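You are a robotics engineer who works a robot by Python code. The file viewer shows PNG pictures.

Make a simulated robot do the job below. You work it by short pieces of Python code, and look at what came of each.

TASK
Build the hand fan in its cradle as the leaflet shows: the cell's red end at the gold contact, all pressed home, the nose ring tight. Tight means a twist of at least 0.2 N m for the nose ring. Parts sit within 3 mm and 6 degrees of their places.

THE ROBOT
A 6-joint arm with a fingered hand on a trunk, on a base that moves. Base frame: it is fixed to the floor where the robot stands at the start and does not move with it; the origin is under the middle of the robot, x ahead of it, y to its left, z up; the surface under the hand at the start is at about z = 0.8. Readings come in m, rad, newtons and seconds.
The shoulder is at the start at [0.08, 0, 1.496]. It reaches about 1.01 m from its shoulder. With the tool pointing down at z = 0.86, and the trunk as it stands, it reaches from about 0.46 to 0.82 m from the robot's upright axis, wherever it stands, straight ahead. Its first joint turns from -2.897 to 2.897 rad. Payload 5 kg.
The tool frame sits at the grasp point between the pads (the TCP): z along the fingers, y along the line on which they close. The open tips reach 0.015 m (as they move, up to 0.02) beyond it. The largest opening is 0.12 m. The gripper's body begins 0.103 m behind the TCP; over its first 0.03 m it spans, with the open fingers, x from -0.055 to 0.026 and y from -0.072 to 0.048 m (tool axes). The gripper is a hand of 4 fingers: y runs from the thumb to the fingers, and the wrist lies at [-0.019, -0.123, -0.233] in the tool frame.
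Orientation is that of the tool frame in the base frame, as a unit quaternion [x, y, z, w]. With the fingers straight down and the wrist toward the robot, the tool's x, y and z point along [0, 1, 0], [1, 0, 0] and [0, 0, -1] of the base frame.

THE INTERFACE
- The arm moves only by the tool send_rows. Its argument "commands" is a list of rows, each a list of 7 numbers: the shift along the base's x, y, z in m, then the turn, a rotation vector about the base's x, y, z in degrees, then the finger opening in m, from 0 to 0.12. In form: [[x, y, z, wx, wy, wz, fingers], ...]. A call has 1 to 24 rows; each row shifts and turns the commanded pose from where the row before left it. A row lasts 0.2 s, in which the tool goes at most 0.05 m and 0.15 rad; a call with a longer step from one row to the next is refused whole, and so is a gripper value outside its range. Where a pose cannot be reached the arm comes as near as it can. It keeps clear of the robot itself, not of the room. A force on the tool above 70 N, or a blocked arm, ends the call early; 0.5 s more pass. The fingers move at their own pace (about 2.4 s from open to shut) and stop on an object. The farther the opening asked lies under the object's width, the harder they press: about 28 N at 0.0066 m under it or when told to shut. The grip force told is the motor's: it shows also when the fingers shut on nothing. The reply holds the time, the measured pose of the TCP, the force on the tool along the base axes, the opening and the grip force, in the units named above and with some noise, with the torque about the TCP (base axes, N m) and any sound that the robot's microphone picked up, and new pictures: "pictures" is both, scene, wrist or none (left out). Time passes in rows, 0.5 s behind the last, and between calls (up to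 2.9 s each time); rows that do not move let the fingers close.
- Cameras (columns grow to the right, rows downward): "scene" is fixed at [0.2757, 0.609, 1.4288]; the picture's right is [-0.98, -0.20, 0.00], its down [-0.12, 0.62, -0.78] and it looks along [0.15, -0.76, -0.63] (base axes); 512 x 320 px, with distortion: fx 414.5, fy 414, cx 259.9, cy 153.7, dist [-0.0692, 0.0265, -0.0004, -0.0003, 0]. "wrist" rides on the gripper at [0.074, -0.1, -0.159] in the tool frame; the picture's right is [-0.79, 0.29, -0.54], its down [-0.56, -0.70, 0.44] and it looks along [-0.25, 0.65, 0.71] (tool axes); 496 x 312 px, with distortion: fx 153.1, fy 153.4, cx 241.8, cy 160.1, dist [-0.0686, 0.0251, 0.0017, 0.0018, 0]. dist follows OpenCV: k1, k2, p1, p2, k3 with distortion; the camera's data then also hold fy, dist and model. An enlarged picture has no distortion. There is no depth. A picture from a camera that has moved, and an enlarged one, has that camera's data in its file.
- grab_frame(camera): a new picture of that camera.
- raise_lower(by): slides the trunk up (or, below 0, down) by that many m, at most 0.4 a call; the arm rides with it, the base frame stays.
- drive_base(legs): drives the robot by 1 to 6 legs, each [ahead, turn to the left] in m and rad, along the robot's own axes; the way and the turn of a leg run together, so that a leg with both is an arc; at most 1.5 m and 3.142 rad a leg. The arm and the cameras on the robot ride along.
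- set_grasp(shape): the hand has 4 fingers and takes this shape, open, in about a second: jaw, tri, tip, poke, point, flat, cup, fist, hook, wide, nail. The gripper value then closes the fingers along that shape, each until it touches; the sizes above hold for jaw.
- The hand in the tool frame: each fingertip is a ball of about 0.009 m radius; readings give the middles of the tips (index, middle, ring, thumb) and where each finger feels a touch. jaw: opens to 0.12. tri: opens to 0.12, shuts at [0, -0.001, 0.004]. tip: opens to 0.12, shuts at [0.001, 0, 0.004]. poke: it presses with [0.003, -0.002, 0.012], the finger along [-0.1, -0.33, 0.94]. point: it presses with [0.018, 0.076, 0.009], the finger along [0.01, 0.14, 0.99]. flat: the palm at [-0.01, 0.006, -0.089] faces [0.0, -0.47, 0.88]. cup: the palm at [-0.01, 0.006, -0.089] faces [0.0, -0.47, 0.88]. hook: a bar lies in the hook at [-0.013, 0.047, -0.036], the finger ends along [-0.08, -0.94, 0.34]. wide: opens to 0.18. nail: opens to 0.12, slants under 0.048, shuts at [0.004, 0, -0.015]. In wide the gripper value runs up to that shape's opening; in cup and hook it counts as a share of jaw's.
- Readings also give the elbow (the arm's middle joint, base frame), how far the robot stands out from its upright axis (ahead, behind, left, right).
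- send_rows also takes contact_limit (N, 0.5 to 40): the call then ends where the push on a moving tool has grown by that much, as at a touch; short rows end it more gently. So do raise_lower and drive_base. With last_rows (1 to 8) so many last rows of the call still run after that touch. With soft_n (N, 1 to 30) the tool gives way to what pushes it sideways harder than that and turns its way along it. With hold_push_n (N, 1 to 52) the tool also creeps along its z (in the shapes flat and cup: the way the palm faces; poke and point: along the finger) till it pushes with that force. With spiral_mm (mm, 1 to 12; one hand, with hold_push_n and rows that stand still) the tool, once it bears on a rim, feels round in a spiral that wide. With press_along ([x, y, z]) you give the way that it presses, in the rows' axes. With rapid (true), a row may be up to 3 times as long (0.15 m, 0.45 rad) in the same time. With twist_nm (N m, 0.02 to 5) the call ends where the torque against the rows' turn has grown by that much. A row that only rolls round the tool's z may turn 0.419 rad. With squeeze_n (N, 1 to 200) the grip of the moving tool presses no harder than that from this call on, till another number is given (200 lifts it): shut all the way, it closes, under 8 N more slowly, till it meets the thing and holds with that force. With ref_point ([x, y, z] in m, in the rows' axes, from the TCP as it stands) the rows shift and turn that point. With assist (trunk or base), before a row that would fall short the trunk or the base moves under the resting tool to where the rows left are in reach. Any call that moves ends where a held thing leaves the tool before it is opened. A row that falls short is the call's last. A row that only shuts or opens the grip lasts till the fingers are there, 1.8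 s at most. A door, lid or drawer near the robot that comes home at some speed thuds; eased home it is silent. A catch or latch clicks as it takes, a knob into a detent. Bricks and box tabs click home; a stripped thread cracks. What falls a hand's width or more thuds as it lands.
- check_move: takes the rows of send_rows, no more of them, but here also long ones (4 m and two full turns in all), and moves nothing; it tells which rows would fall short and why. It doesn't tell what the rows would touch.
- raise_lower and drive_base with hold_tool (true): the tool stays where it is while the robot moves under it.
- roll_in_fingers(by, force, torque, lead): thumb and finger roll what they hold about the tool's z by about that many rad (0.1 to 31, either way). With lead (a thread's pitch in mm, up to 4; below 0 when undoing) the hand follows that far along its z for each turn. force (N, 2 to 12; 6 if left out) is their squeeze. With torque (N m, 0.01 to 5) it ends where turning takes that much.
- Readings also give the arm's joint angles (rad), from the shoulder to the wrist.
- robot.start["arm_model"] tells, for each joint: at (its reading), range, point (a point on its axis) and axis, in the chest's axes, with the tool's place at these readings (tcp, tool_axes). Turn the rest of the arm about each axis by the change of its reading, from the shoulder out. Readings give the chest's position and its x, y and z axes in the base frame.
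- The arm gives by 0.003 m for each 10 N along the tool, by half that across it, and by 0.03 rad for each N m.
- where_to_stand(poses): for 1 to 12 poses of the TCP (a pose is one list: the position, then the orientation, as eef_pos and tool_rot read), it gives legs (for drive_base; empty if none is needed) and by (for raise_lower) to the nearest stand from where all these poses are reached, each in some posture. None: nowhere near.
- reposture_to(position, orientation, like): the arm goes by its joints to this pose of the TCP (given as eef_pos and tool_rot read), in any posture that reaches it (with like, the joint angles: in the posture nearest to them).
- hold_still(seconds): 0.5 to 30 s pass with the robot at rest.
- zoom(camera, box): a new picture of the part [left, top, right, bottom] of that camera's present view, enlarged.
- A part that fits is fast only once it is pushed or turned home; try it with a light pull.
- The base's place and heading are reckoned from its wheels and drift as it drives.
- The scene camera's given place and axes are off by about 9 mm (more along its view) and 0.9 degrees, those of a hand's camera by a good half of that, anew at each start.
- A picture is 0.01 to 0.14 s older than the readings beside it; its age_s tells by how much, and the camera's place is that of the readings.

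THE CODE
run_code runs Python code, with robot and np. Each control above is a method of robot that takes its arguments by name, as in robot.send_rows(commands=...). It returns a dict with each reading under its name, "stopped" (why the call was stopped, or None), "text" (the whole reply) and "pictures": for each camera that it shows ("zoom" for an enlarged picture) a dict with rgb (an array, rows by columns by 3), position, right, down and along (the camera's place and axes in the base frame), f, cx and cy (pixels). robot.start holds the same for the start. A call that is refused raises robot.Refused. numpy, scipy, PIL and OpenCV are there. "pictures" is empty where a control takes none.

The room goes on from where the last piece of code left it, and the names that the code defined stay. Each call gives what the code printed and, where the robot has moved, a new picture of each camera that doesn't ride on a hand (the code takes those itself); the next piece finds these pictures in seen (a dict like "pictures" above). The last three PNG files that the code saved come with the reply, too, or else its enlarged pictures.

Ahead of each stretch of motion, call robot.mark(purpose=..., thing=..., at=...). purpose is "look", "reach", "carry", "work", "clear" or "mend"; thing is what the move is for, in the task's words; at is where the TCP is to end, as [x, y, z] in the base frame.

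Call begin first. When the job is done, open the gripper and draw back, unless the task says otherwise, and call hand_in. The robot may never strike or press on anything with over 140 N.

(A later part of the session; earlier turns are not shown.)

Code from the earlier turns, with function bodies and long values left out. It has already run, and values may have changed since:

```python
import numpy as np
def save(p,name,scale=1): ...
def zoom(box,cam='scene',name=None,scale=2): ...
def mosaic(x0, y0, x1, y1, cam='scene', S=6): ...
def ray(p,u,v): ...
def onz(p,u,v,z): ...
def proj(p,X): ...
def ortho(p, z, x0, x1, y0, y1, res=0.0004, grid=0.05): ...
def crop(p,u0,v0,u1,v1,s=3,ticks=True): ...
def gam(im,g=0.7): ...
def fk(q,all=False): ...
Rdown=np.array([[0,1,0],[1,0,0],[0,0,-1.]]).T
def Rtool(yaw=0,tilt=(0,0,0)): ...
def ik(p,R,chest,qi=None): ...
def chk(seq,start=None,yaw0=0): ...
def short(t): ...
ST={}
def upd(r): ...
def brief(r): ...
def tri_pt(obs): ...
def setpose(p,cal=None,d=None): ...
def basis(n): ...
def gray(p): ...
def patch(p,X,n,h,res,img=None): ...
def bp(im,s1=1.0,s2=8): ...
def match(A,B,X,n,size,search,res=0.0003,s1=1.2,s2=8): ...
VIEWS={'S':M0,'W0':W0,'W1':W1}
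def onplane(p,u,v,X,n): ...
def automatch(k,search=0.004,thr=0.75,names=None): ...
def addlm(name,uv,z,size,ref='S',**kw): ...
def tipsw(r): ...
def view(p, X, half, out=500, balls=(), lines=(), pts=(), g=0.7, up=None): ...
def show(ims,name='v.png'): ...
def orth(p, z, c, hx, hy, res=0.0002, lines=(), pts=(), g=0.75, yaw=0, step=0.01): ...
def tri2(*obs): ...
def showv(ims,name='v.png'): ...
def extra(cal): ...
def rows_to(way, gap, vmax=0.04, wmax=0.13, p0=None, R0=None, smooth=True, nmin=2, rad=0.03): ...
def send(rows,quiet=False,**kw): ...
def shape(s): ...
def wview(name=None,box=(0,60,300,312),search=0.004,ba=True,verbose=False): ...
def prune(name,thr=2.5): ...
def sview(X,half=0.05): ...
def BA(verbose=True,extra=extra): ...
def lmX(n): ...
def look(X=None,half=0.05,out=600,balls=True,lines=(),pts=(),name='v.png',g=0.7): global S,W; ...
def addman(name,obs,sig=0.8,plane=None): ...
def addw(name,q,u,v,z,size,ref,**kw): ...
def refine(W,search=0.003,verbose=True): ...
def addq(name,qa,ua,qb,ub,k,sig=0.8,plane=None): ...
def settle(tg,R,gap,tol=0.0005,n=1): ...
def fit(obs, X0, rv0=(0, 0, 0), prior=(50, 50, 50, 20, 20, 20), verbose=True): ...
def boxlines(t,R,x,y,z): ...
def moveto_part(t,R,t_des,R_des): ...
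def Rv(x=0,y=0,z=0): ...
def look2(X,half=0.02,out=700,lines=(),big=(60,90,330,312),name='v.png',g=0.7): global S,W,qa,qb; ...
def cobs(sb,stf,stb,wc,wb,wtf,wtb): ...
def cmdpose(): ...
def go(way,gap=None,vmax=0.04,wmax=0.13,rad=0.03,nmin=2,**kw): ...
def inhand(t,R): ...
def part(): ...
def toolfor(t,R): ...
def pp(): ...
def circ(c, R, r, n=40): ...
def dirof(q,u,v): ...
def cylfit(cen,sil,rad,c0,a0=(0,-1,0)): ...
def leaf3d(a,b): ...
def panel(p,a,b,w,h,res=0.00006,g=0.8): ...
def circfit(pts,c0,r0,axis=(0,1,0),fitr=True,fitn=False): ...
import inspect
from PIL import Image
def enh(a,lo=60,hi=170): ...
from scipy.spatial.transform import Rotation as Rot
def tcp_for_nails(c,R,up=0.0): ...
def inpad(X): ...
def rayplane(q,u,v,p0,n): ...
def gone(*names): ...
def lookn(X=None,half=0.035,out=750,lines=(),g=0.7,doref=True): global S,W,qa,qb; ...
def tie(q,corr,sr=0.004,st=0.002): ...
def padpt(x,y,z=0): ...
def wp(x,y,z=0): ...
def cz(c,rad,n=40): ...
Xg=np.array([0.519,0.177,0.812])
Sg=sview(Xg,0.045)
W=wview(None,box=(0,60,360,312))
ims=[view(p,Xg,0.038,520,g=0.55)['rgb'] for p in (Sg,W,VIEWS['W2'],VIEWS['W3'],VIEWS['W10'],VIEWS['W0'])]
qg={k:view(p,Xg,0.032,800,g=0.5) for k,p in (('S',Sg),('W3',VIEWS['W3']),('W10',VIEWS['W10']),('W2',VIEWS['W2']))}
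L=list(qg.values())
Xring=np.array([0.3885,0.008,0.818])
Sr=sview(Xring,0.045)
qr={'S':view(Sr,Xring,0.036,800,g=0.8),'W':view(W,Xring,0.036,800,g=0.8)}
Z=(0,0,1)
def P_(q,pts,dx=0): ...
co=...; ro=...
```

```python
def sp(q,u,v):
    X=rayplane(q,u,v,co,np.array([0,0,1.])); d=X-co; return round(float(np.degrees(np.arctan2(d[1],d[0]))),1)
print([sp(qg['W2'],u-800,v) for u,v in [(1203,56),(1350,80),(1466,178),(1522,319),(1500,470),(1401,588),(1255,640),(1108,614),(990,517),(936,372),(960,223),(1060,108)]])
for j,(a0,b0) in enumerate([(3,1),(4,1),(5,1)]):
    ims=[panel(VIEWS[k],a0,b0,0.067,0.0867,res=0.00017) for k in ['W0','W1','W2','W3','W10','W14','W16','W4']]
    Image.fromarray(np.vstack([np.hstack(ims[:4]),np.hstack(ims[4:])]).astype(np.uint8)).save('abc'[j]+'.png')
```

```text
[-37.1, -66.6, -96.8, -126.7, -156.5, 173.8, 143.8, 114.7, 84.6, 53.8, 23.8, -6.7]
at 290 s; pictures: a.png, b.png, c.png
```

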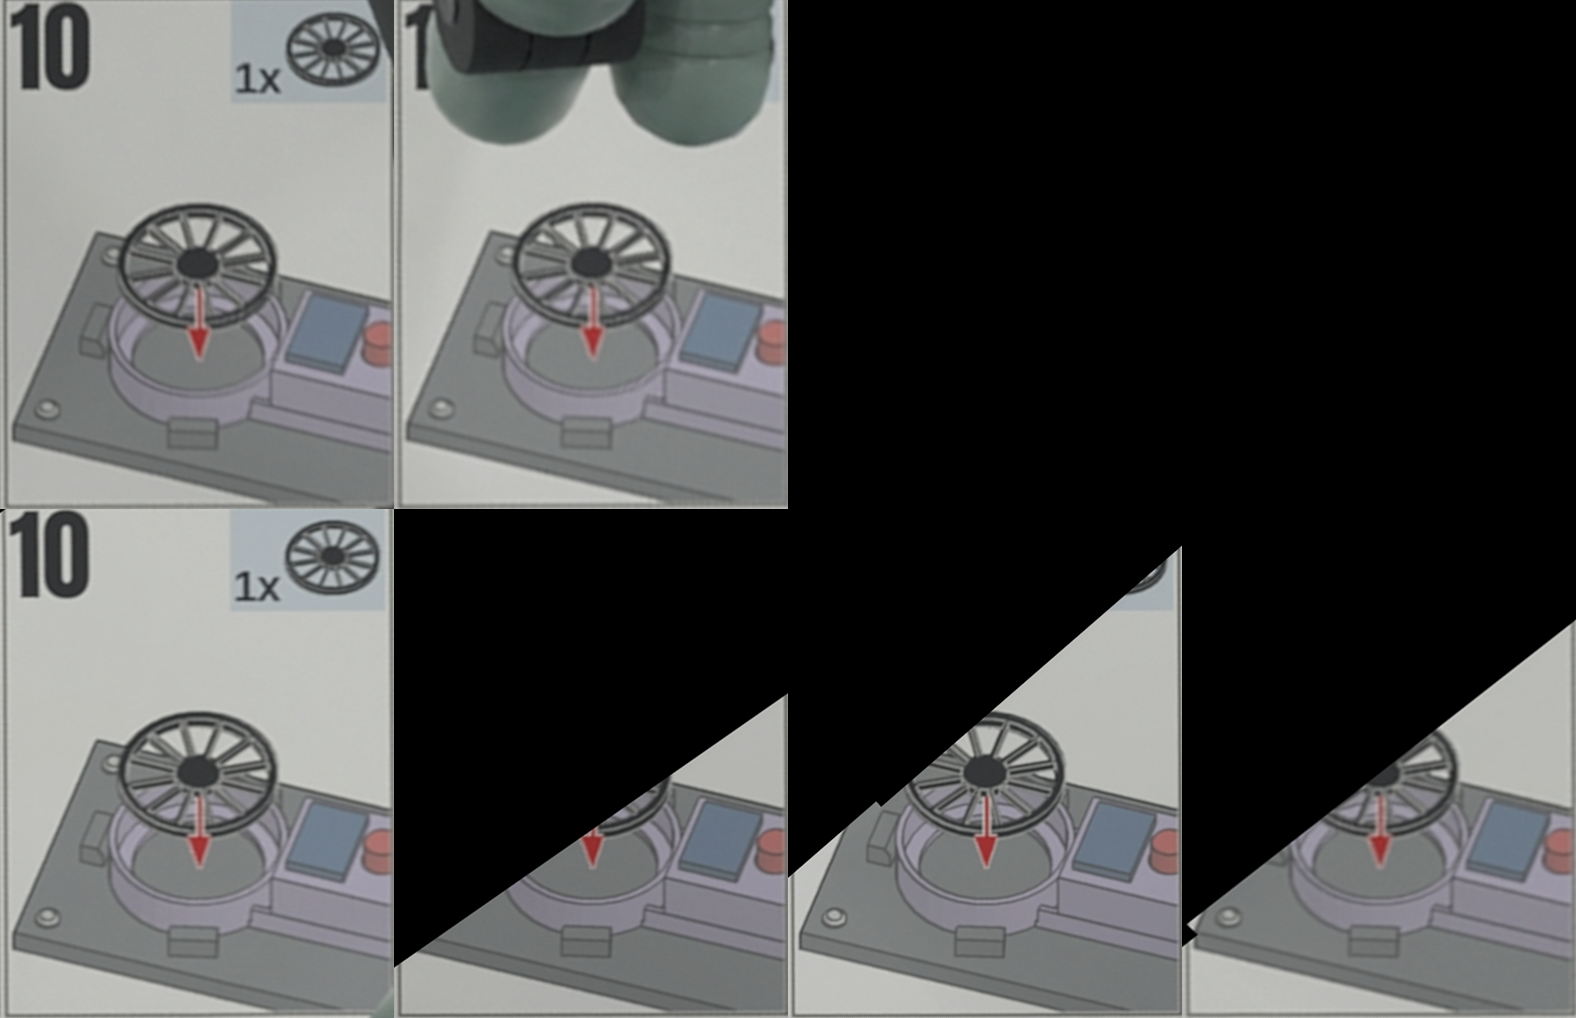

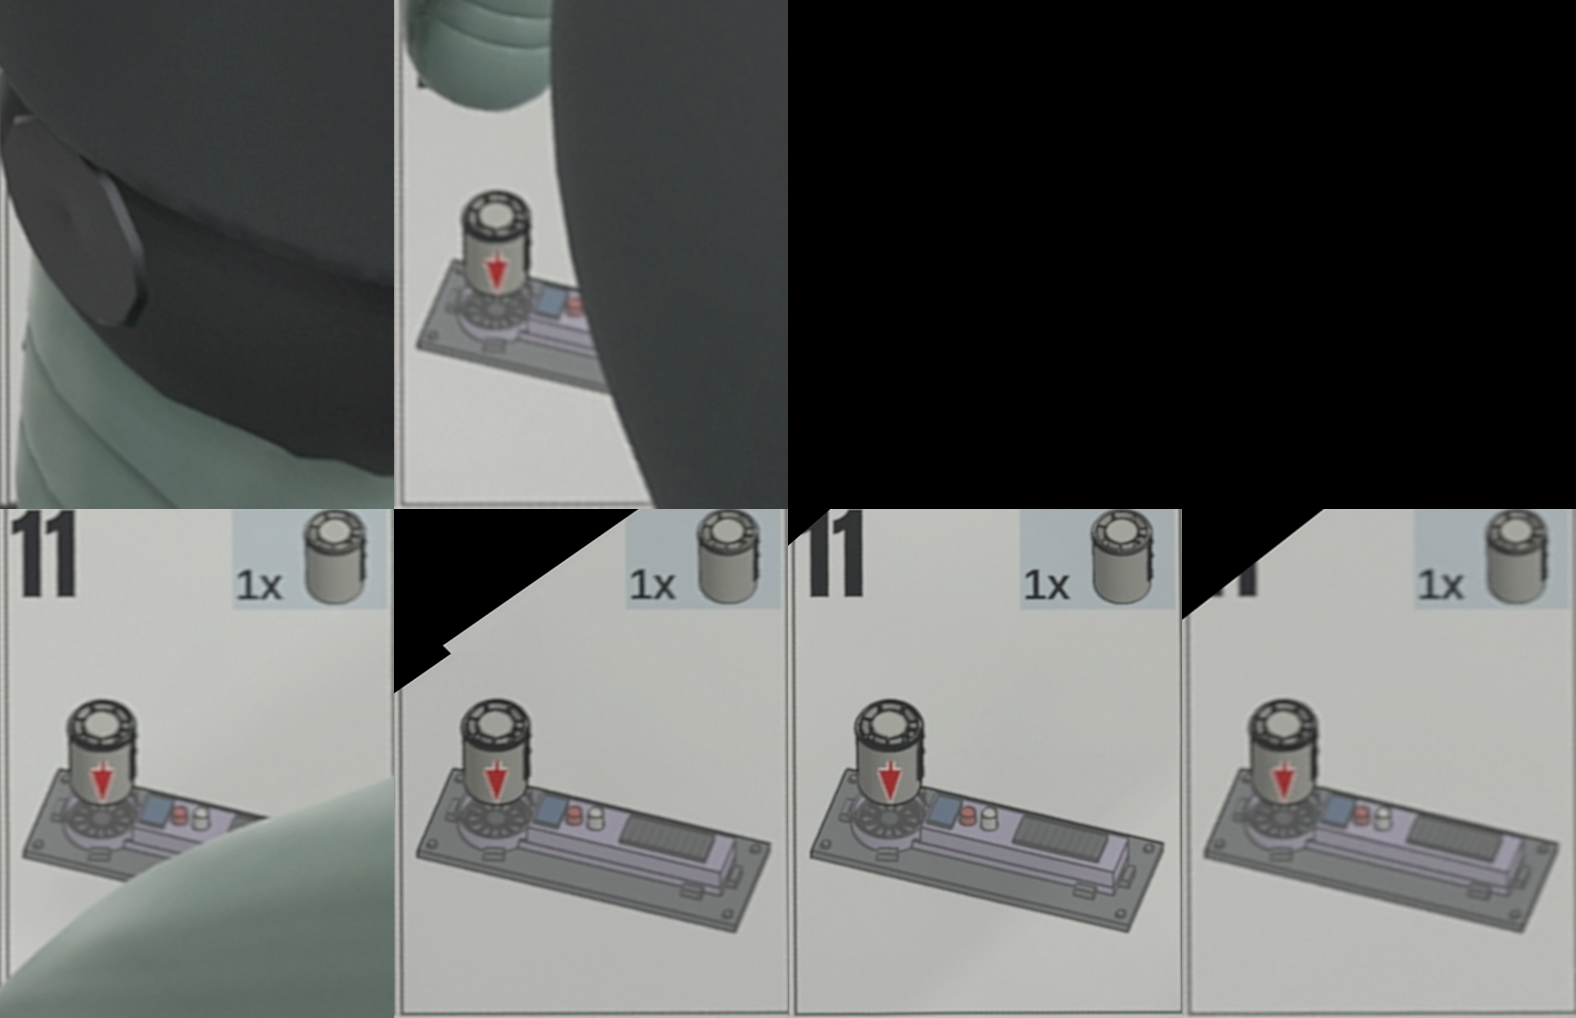

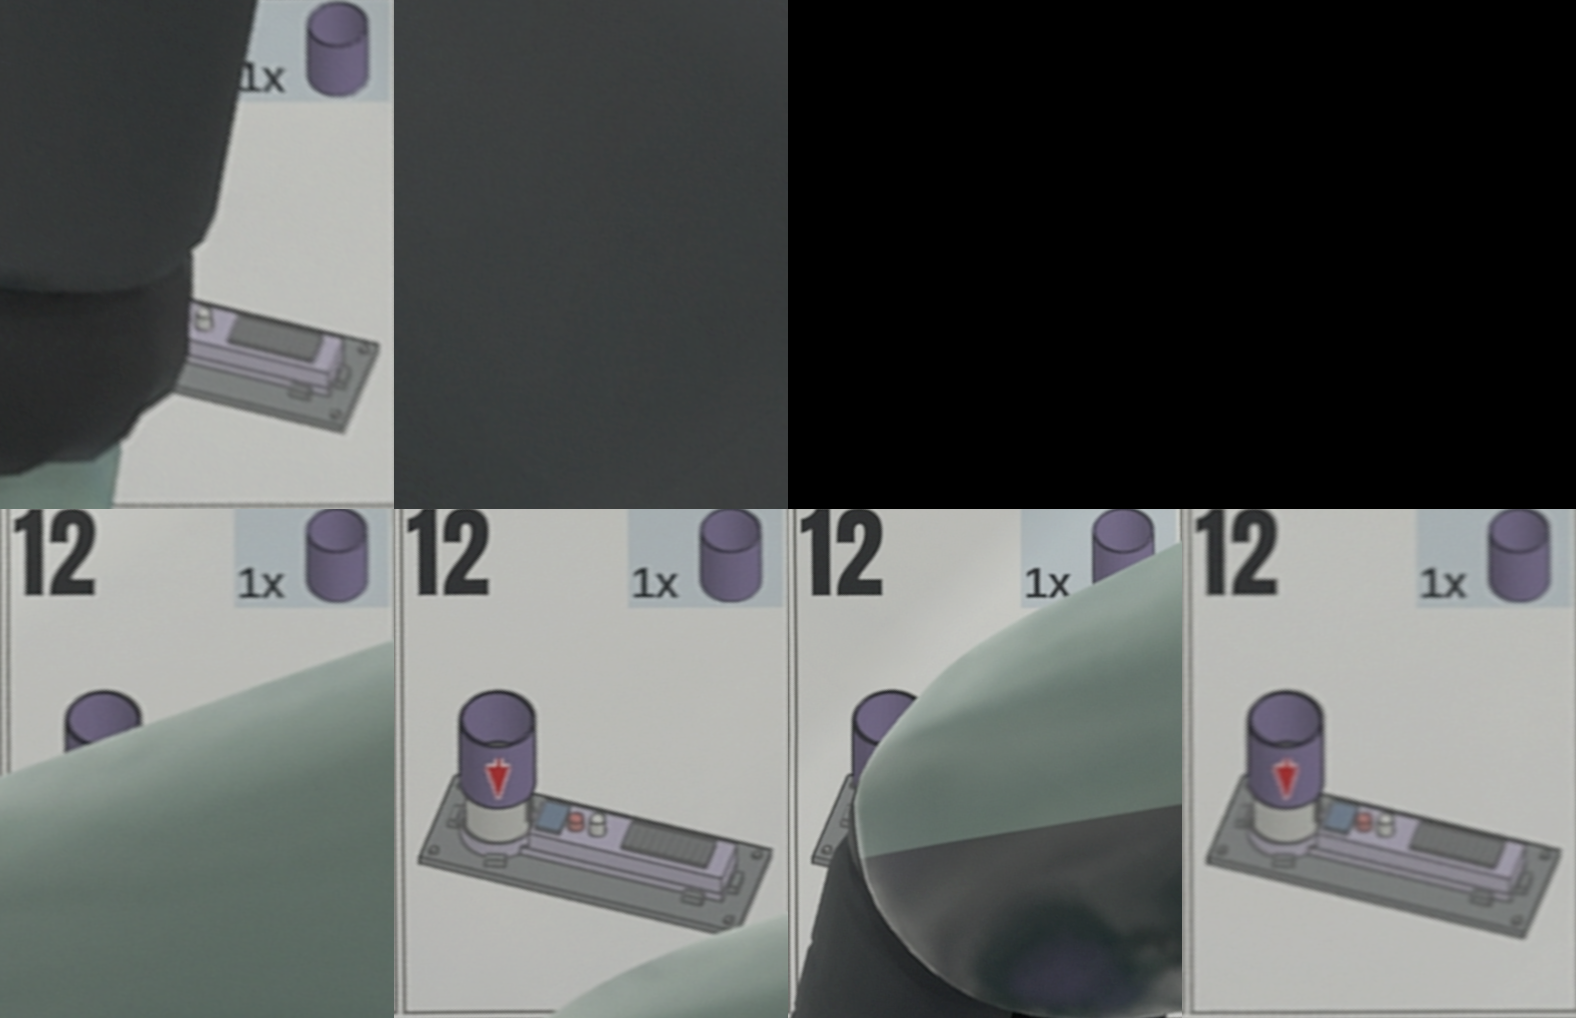

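```python
cg=np.array([0.5208,0.1726,0.8139])
Rg1=Rv(0,0,50)@Rv(0,-1,0)@Rdown
def tcp_n(c,R): return c-R@np.array([0.003,-0.001,-0.004])-np.array([0,0.001,0])
pg=tcp_n(cg+np.array([0,0,-0.002]),Rg1); print(pg)
way=[np.array([0.392,-0.062,0.865]),np.array([0.44,-0.02,0.892]),(np.array([0.517,0.135,0.888]),Rv(0,0,45)@Rv(0,-1,0)@Rdown),(pg+np.array([0,0,0.013]),Rg1)]
rows=rows_to(way,0.046)
rows=rows[0] if isinstance(rows,tuple) else rows
print(len(rows),robot.check_move(commands=[list(map(float,x)) for x in rows])['text'])
```

```text
[0.5238 0.1705 0.8079]
11 every row is in reach
fingertips at the last pose, as now bent (base frame): [[0.522, 0.177, 0.835], [0.53, 0.16, 0.888], [0.545, 0.144, 0.897], [0.516, 0.165, 0.835]]
at 290 s; pictures: scene
```

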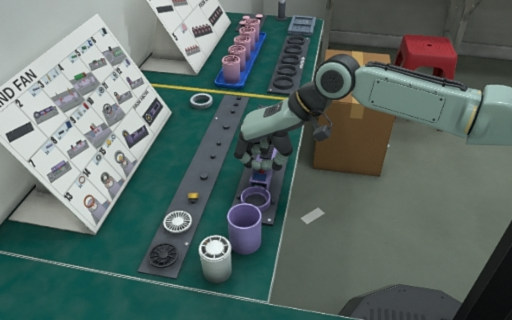

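```python
robot.mark(purpose='reach',thing='rear grille',at=pg.tolist())
r=go(way,gap=0.047,nmin=12)
r=send([[0,0,0,0,0,0,0.047]])
print(r['fingertips'])
W=wview('W19',box=(0,40,400,312),search=0.005)
X=cg+np.array([0,0,0.008]); S=sview(X,0.06)
qa=view(S,X,0.05,850,g=0.6);qb=view(W,X,0.05,850,g=0.6)
Image.fromarray(np.hstack([qa['rgb'],qb['rgb']]).astype(np.uint8)).save('v.png')
```

```text
t 293.0 p [0.5235, 0.1697, 0.822] rv [ 0.17 -0.5  50.23] F [-0.1, -1.0, 0.0] T [0.0, -0.01, 0.01] gap 0.0478 gf 0.1 STOP: None
   | joints allow a turn about the tool's z of: [2.443, -1.047]
t 293.2 p [0.5238, 0.1697, 0.822] rv [ 0.25 -0.42 50.12] F [-0.8, 0.5, -0.1] T [-0.02, 0.0, -0.01] gap 0.0478 gf 0.0 STOP: None
   | mean force: [0.14, 0.27, -0.02]
   | joints allow a turn about the tool's z of: [2.443, -1.047]
[[0.0035, 0.0328, -0.0145], [-0.0112, -0.0038, -0.0548], [-0.033, -0.0086, -0.0651], [0.0025, -0.0337, -0.0159]]
W19 matches 7 d [ 0.03  0.02 -0.65  0.03  0.42  1.58] he [ 5.24 -0.39  5.7   8.73  4.27 -0.89  1.37]
at 293 s; pictures: scene, v.png
```

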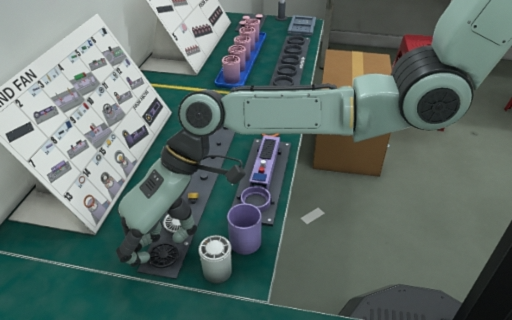

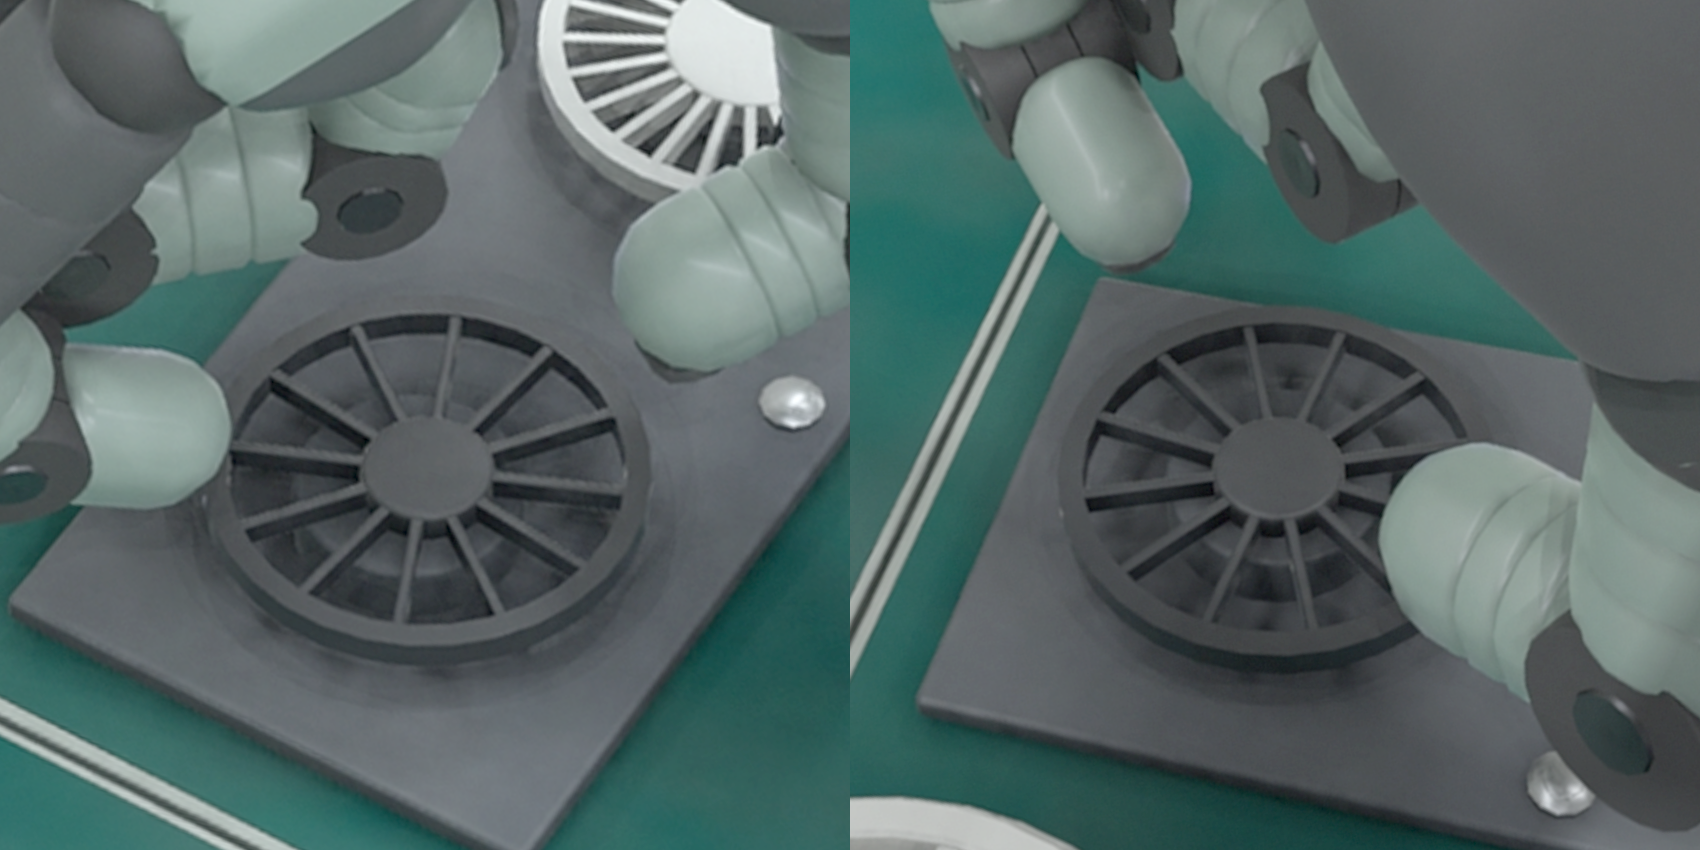

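```python
hub=tri2((qa,428,467),(qb,429,468)); bi=tri2((qa,152,428),(qb,272,193)); bt=tri2((qa,701,283),(qb,620,535))
Rz=Rv(0,0,50)
print(hub,np.round(Rz.T@(bi[0]-hub[0])*1e3,1),bi[1],np.round(Rz.T@(bt[0]-hub[0])*1e3,1),bt[1])
def ballc(q,c,rad): return circ(c,np.c_[q['right'],q['down'],q['along']],rad)
def ovl(X,half,out=850,extra=(),g=0.6,name='a.png'):
    ims=[]
    for p in (S,W):
        q=view(p,X,half,out); ims.append(view(p,X,half,out,g=g,lines=[ballc(q,bi[0],0.0085),ballc(q,bt[0],0.0099)]+list(extra))['rgb'])
    Image.fromarray(np.hstack(ims).astype(np.uint8)).save(name)
ovl(X,0.05,extra=[cz(hub[0],0.0267)])
```

```text
(array([0.5207, 0.1722, 0.8138]), np.float64(0.14)) [33.4 -0.5 19.8] 0.24 [-33.1   0.8  23. ] 0.55
at 293 s; pictures: a.png
```

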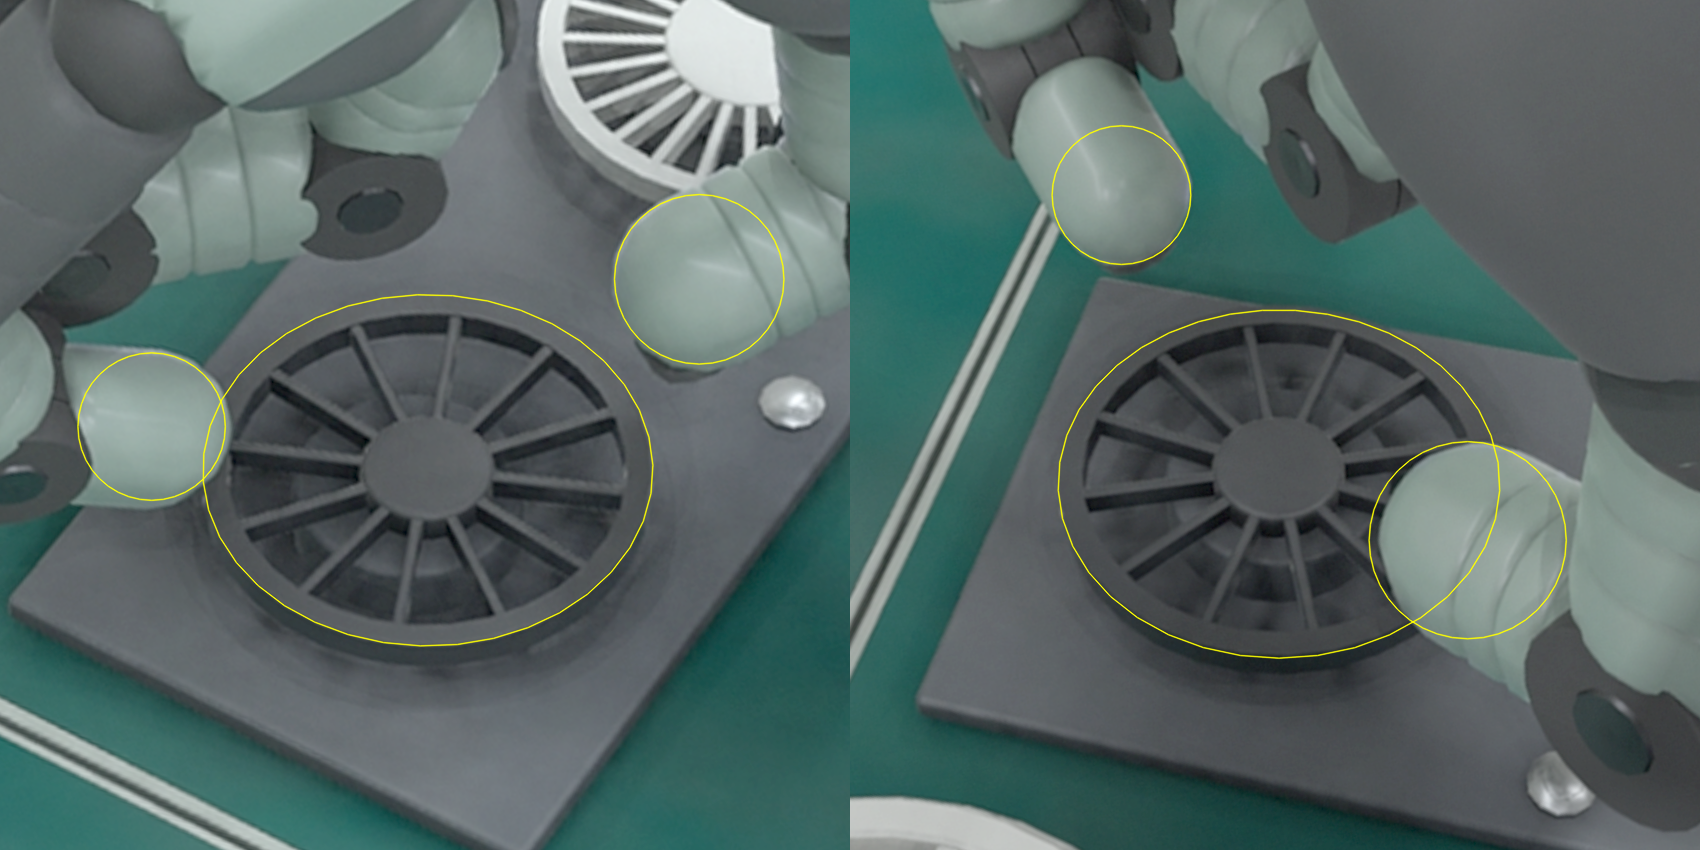

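```python
gone('bg0')
d=Rz@np.array([-0.0004,0,-0.0133])
r=send([[*(d*f),0,0,0,0.047] for f in (0.35,0.35,0.2,0.1)]+[[0,0,0,0,0,0,0.047]],contact_limit=1.5)
lookn(X=cg+np.array([0,0,0.003]),half=0.05,out=850,g=0.6)
```

```text
gone bg0
t 294.4 p [0.5232, 0.1687, 0.8092] rv [ 0.25 -0.42 50.12] F [0.0, 0.2, 0.2] T [0.0, 0.04, 0.05] gap 0.0478 gf 0.1 STOP: None
   | joints allow a turn about the tool's z of: [2.443, -0.873]
refine 4 d [ 0.1   0.27 -0.19  0.66  0.3   0.39] err med 0.31 max 0.38 []
at 294 s; pictures: scene, v.png
```

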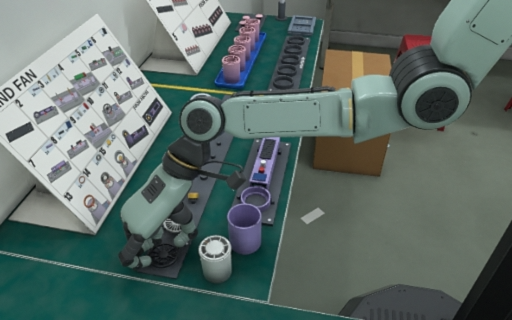

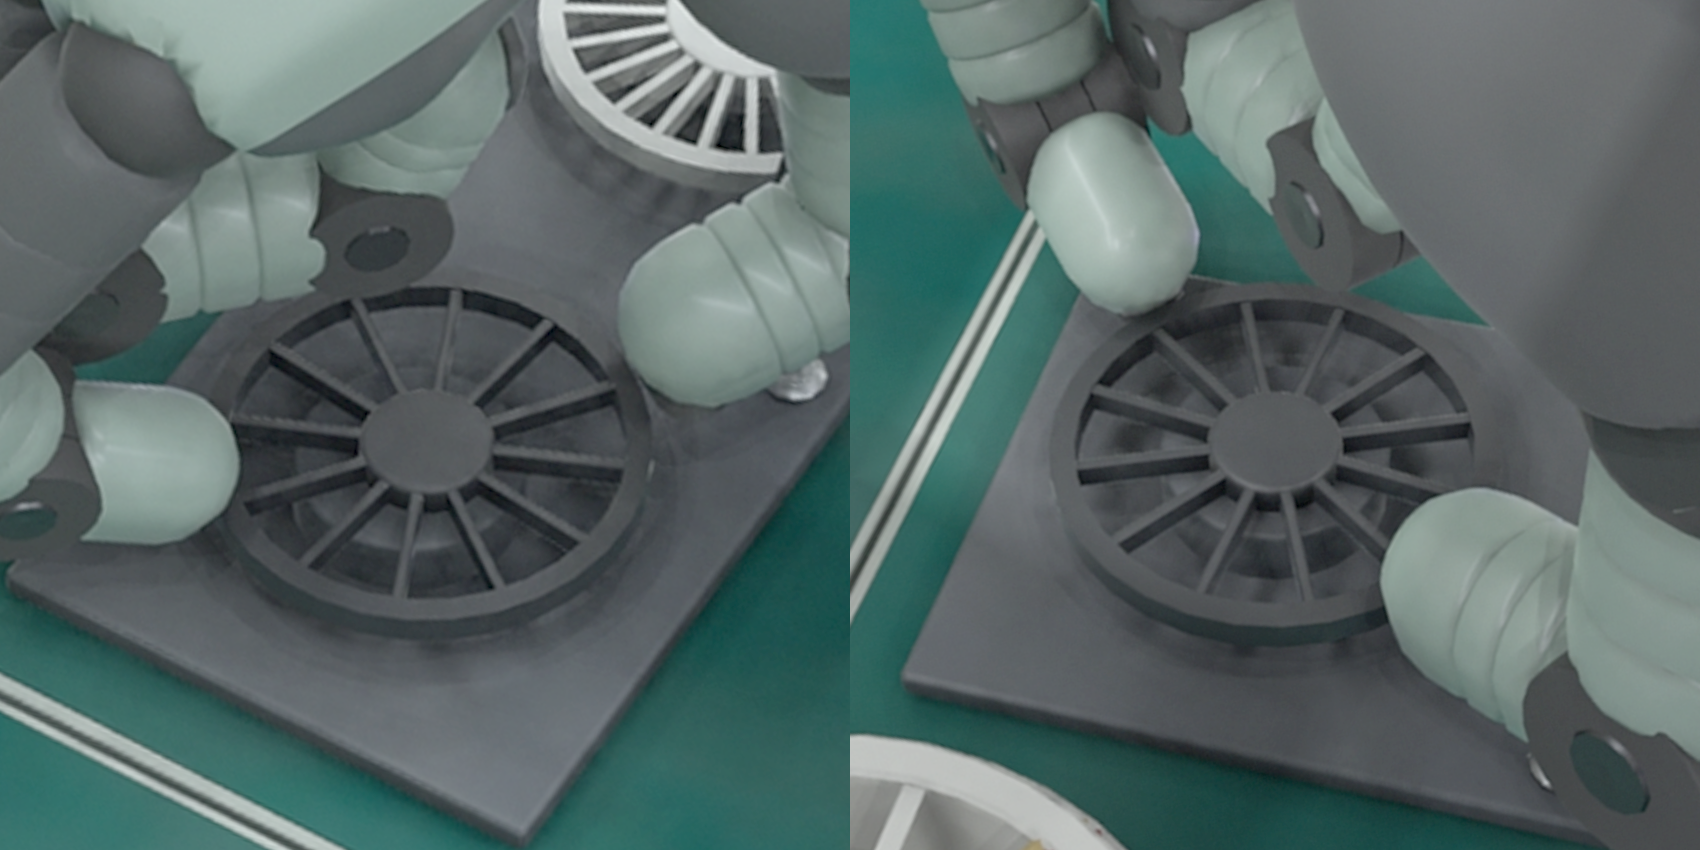

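```python
hub=tri2((qa,428,440),(qb,426,440)); bi=tri2((qa,161,464),(qb,278,243)); bt=tri2((qa,705,318),(qb,631,586))
print(hub,np.round(Rz.T@(bi[0]-hub[0])*1e3,1),bi[1],np.round(Rz.T@(bt[0]-hub[0])*1e3,1),bt[1])
ovl(cg+np.array([0,0,0.003]),0.05,extra=[cz(hub[0],0.0267)])
```

```text
(array([0.5205, 0.1725, 0.8143]), np.float64(0.15)) [32.4 -0.5  7.4] 0.03 [-34.7  -1.1   8.5] 0.28
at 294 s; pictures: a.png
```

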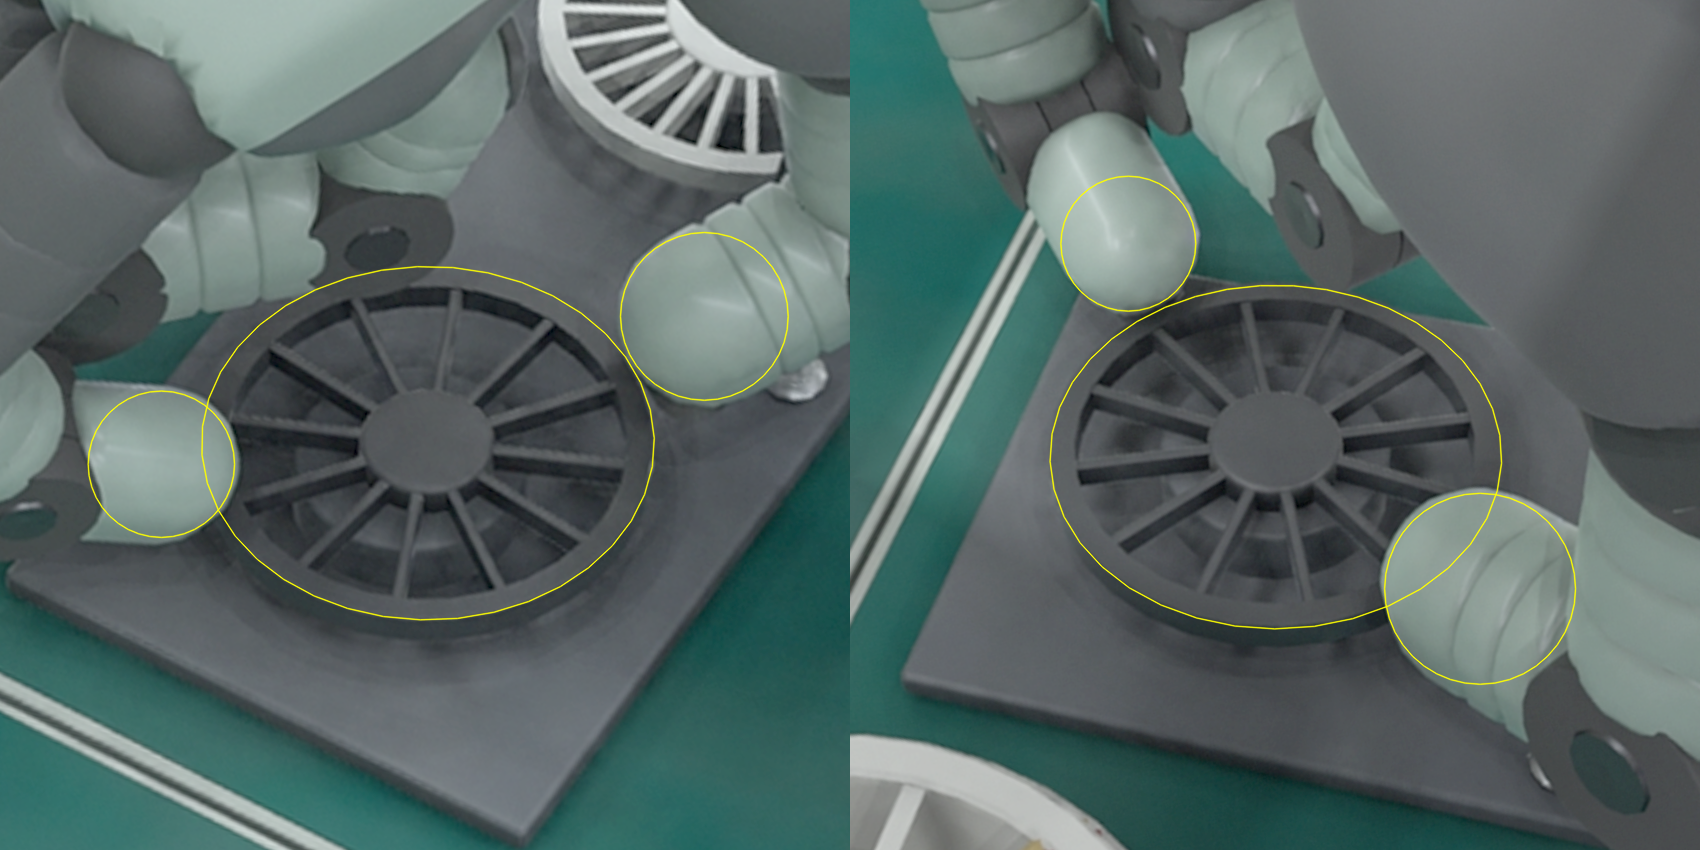

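```python
r=send([[0,0,0,0,0,0,0.0]]*3,squeeze_n=5)
print(r['fingertips'])
robot.mark(purpose='carry',thing='rear grille',at=[0.388,0.004,0.82])
if r['finger_gap']>0.04:
    r=send([[0,0,0.004,0,0,0,0],[0,0,0.008,0,0,0,0]])
lookn(X=cg+np.array([0,0,0.012]),half=0.05,out=850,g=0.6)
```

```text
t 295.9 p [0.5233, 0.1686, 0.8097] rv [ 0.25 -0.59 50.12] F [-0.3, -0.1, 1.5] T [0.02, 0.02, 0.0] gap 0.0434 gf 5.4 STOP: None
   | mean force: [0.11, 0.02, 0.77]
   | touch: [[0.0008, 0.0268, -0.0062], -, -, [0.0038, -0.0254, -0.0071]]
   | joints allow a turn about the tool's z of: [2.443, -0.873]
[[0.0032, 0.0319, -0.0138], [-0.0112, -0.0039, -0.0654], [-0.0337, -0.0068, -0.0741], [0.0032, -0.033, -0.0161]]
t 296.7 p [0.523, 0.1693, 0.8194] rv [ 0.17 -0.5  50.12] F [-0.2, 0.3, -0.1] T [0.04, 0.0, -0.02] gap 0.0463 gf 4.7 STOP: None
   | touch: [[0.0009, 0.0267, -0.006], -, -, [0.004, -0.026, -0.0069]]
   | joints allow a turn about the tool's z of: [2.443, -1.047]
refine 5 d [ 0.64 -0.74  0.44 -0.05 -0.76  0.19] err med 0.18 max 0.49 ['stripB']
at 297 s; pictures: scene, v.png
```

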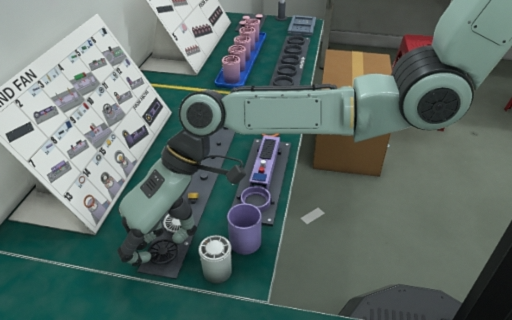

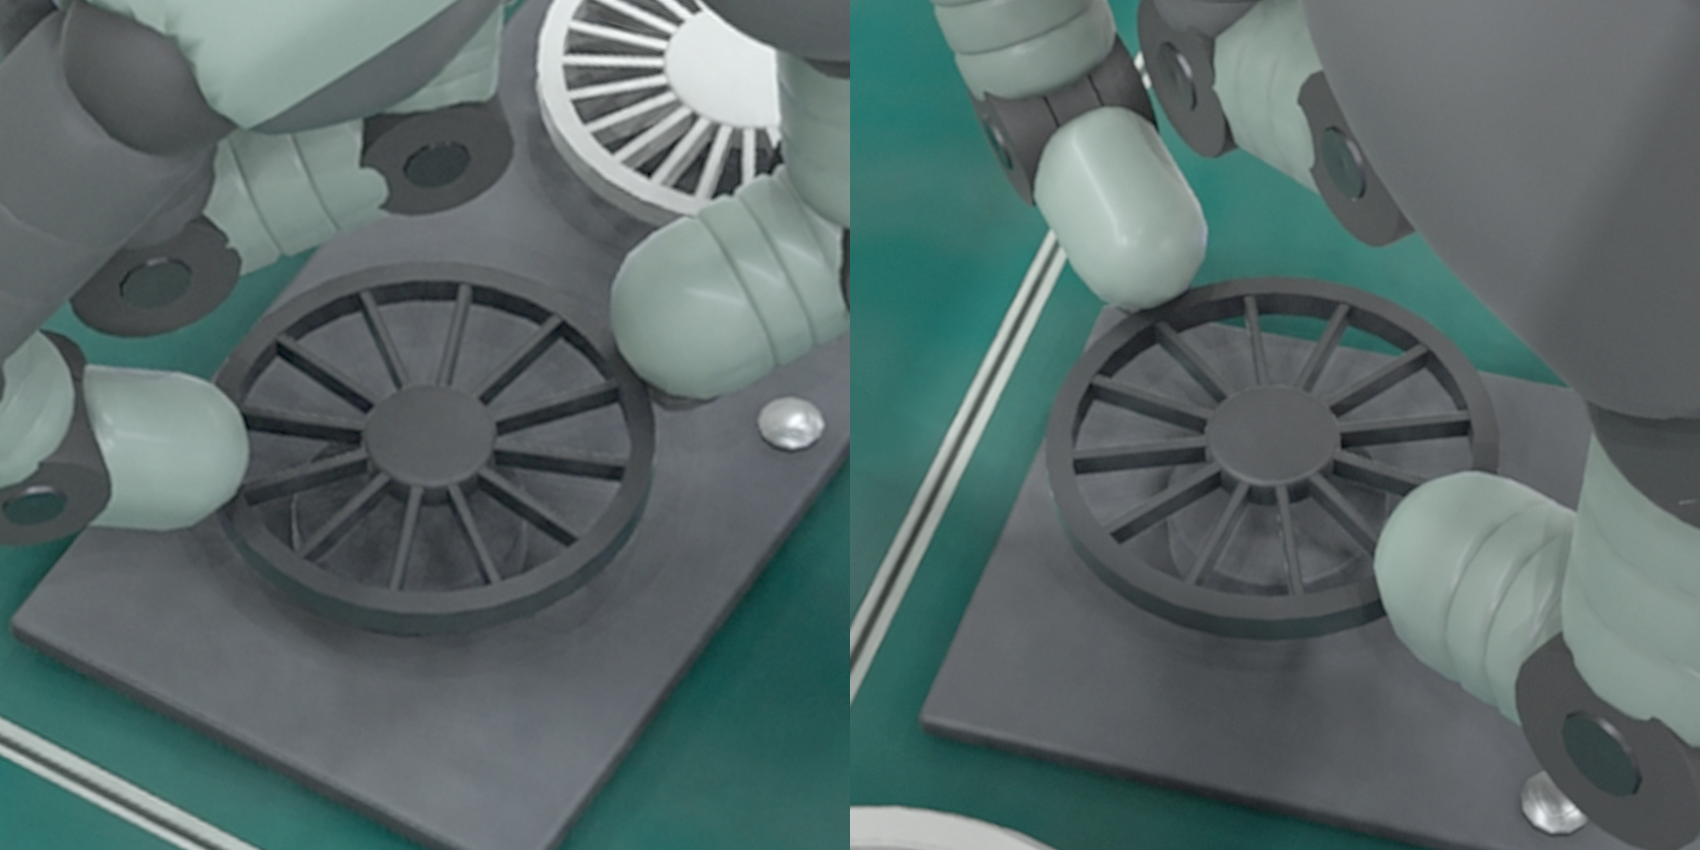

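```python
c2,r2,n2=circfit(P_(qa,[(430,281),(280,340),(565,315),(627,440),(420,590),(298,561),(574,544),(246,500)])+P_(qb,[(1280,293),(1092,378),(1425,348),(1074,462),(1470,420),(1270,595),(1112,540),(1187,581)],850),cg+[0,0,0.01],23.6,Z,False,True)
c3,r3,n3=circfit(P_(qa,[(430,262),(655,440),(420,613),(280,573),(590,560),(290,300),(570,292)])+P_(qb,[(1280,277),(1047,455),(1498,440),(1270,619),(1105,563),(1440,335)],850),cg+[0,0,0.01],26.7,Z,False,True)
print(tri2((qa,429,434),(qb,423,436)))
def spk(q,u,v,c,n):
    X=rayplane(q,u,v,c,n); d=X-c; return round(float(np.degrees(np.arctan2(d[1],d[0]))%30),1)
print([spk(qa,u,v,c2,n2) for u,v in [(466,285),(560,317),(617,385),(396,588),(495,583),(365,293)]])
print(r['eef_pos'])
```

```text
circ [0.52   0.173  0.8253] r 23.60 n [0.021 0.021 1.   ] sd [0.08 0.07 0.11 0.   0.36 0.44] rms 0.31
circ [0.5201 0.1728 0.8252] r 26.70 n [0.019 0.015 1.   ] sd [0.1  0.08 0.14 0.   0.35 0.4 ] rms 0.25
(array([0.5202, 0.1727, 0.8246]), np.float64(0.04))
[20.9, 20.0, 18.8, 22.3, 20.5, 21.4]
[0.523, 0.1693, 0.8194]
at 297 s; pictures: none, as the robot has not moved
```

```python
def Rn(n,yaw):
    n=np.array(n,float)/np.linalg.norm(n); ax=np.cross([0,0,1.],n); s=np.linalg.norm(ax)
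    Ra=Rot.from_rotvec(ax/s*np.arcsin(s)).as_matrix() if s>1e-9 else np.eye(3)
    return Ra@Rv(0,0,yaw)
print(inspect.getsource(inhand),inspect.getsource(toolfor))
inhand(np.array([0.5201,0.1728,0.825]),Rn([0.02,0.018,1],50.7))
pt,Rt=toolfor(np.array([0.3872,0.0078,0.8308]),np.eye(3)); print(pt,Rot.from_matrix(Rt@Rdown.T).as_rotvec(degrees=True))
r=go([(np.array([0.522,0.16,0.88]),ST['R']),np.array([0.49,0.04,0.885]),(np.array([pt[0]+0.005,pt[1],0.868]),Rt),(pt,Rt)],gap=0,vmax=0.033,nmin=10)
r=send([[0,0,0,0,0,0,0]])
lookn(X=np.array([0.3875,0.008,0.826]),half=0.042,out=850,g=0.7)
```

```text
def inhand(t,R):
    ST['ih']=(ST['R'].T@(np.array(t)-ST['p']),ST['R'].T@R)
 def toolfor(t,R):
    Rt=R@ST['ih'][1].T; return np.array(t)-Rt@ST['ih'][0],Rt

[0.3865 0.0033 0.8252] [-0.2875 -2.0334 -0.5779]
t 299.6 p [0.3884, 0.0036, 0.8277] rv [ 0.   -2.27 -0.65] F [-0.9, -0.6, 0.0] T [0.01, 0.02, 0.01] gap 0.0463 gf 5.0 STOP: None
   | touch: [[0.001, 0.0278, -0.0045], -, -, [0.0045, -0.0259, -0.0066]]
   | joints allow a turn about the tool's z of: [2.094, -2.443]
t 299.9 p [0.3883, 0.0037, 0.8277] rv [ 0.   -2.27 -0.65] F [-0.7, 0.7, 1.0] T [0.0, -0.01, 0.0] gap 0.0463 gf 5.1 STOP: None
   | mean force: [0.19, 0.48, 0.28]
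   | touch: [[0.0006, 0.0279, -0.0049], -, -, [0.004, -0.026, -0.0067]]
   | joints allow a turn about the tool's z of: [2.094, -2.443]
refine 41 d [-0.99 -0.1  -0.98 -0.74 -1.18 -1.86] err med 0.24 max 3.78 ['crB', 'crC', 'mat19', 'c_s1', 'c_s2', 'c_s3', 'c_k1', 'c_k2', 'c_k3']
at 300 s; pictures: scene, v.png
```

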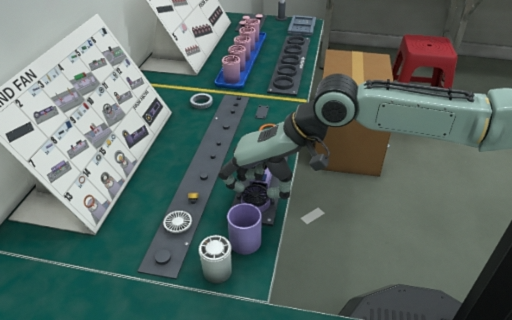

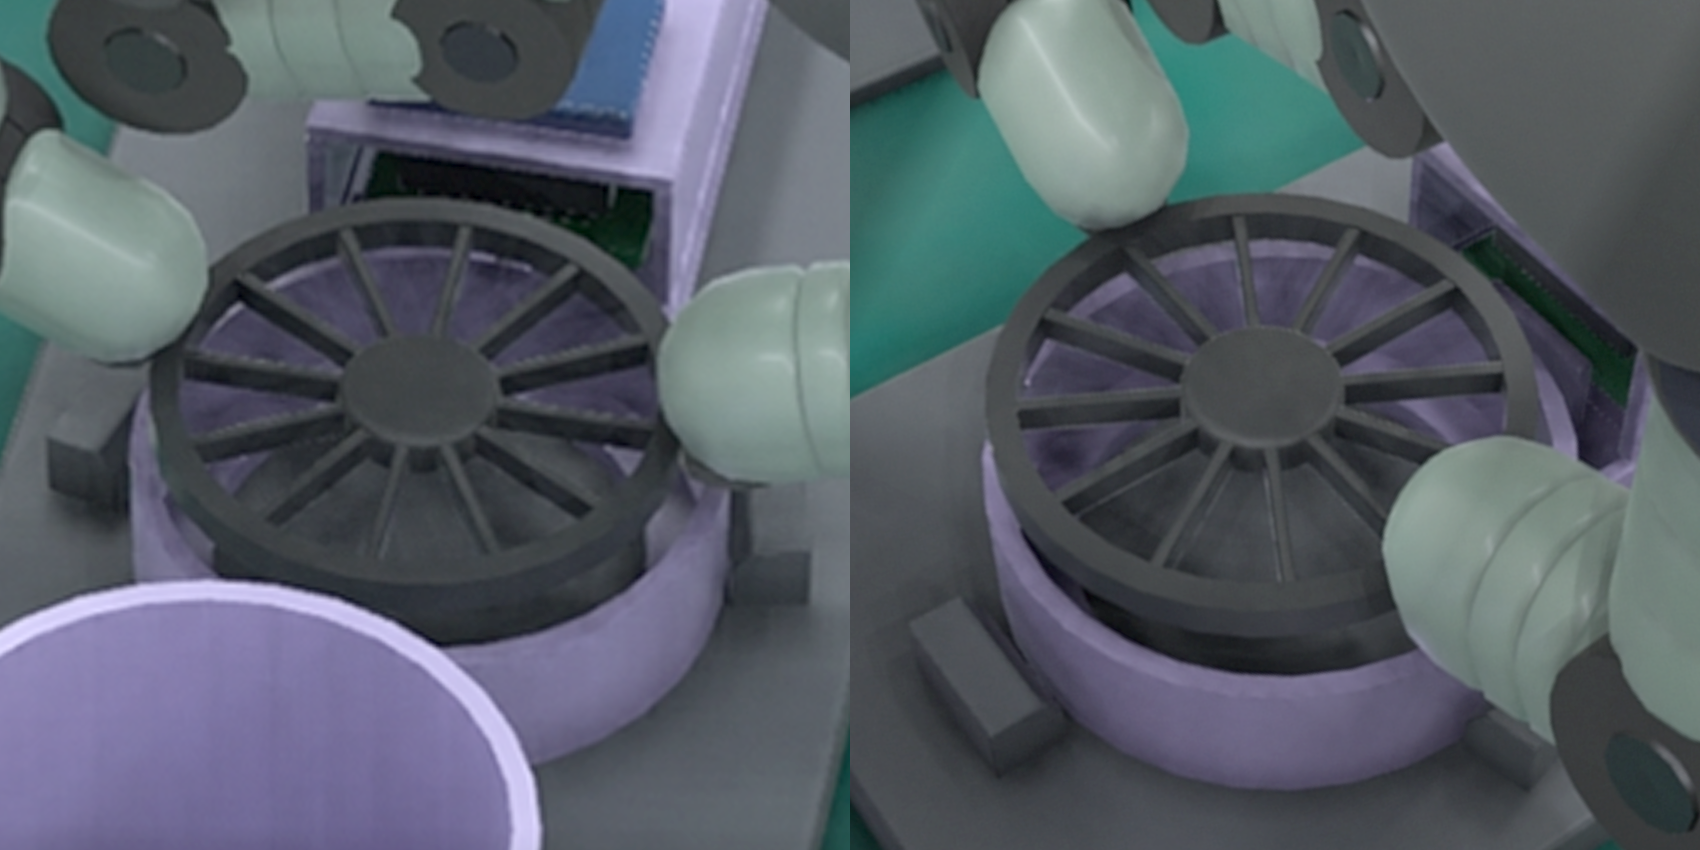

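```python
X0=np.array([0.3875,0.008,0.831])
c3,r3,n3=circfit(P_(qa,[(420,197),(150,385),(420,587),(230,525),(620,520),(250,240),(590,235)])+P_(qb,[(1260,192),(986,405),(1538,400),(1270,612),(1080,550),(1450,252)],850),X0,26.7,Z,False,True)
c2,r2,n2=circfit(P_(qa,[(420,220),(238,277),(578,262),(181,385),(375,559),(492,553),(272,519),(592,512)])+P_(qb,[(1240,213),(1040,312),(1456,280),(1017,412),(1504,368),(1287,582),(1058,504),(1158,567)],850),X0,23.6,Z,False,True)
print(tri2((qa,420,388),(qb,413,385)))
cr,rr,_=circfit(P_(qa,[(470,645),(620,593),(670,545)])+P_(qb,[(1280,675),(1150,652),(1400,657),(1060,592),(1290,256),(1110,300),(1553,440)],850),Xring,27.3,Z,False,False)
cro,rro,_=circfit(P_(qa,[(131,440),(480,663),(640,601)])+P_(qb,[(982,465),(1280,695),(1140,668),(1578,450),(1290,240),(1410,674)],850),Xring,29.8,Z,False,False)
ls=[cz(cr,0.0273),cz(cro,0.0298),circ(c3,Rn(n3,0),0.0267)]
Image.fromarray(np.hstack([view(p,np.array([0.3875,0.008,0.826]),0.036,850,lines=ls,g=0.7)['rgb'] for p in (S,W)]).astype(np.uint8)).save('a.png')
```

```text
circ [0.3877 0.0092 0.8326] r 26.70 n [-0.006  0.004  1.   ] sd [0.1  0.14 0.17 0.   0.43 0.3 ] rms 0.39
circ [0.3876 0.0095 0.8329] r 23.60 n [-0.019  0.002  1.   ] sd [0.09 0.12 0.15 0.   0.45 0.3 ] rms 0.19
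(array([0.3878, 0.0093, 0.8324]), np.float64(0.05))
circ [0.387  0.0078 0.823 ] r 27.30 n [-0.  0.  1.] sd [0.16 0.15 0.25 0.   0.   0.  ] rms 0.11
circ [0.3873 0.0074 0.8226] r 29.80 n [ 0. -0.  1.] sd [0.14 0.15 0.24 0.   0.   0.  ] rms 0.16
at 300 s; pictures: a.png
```

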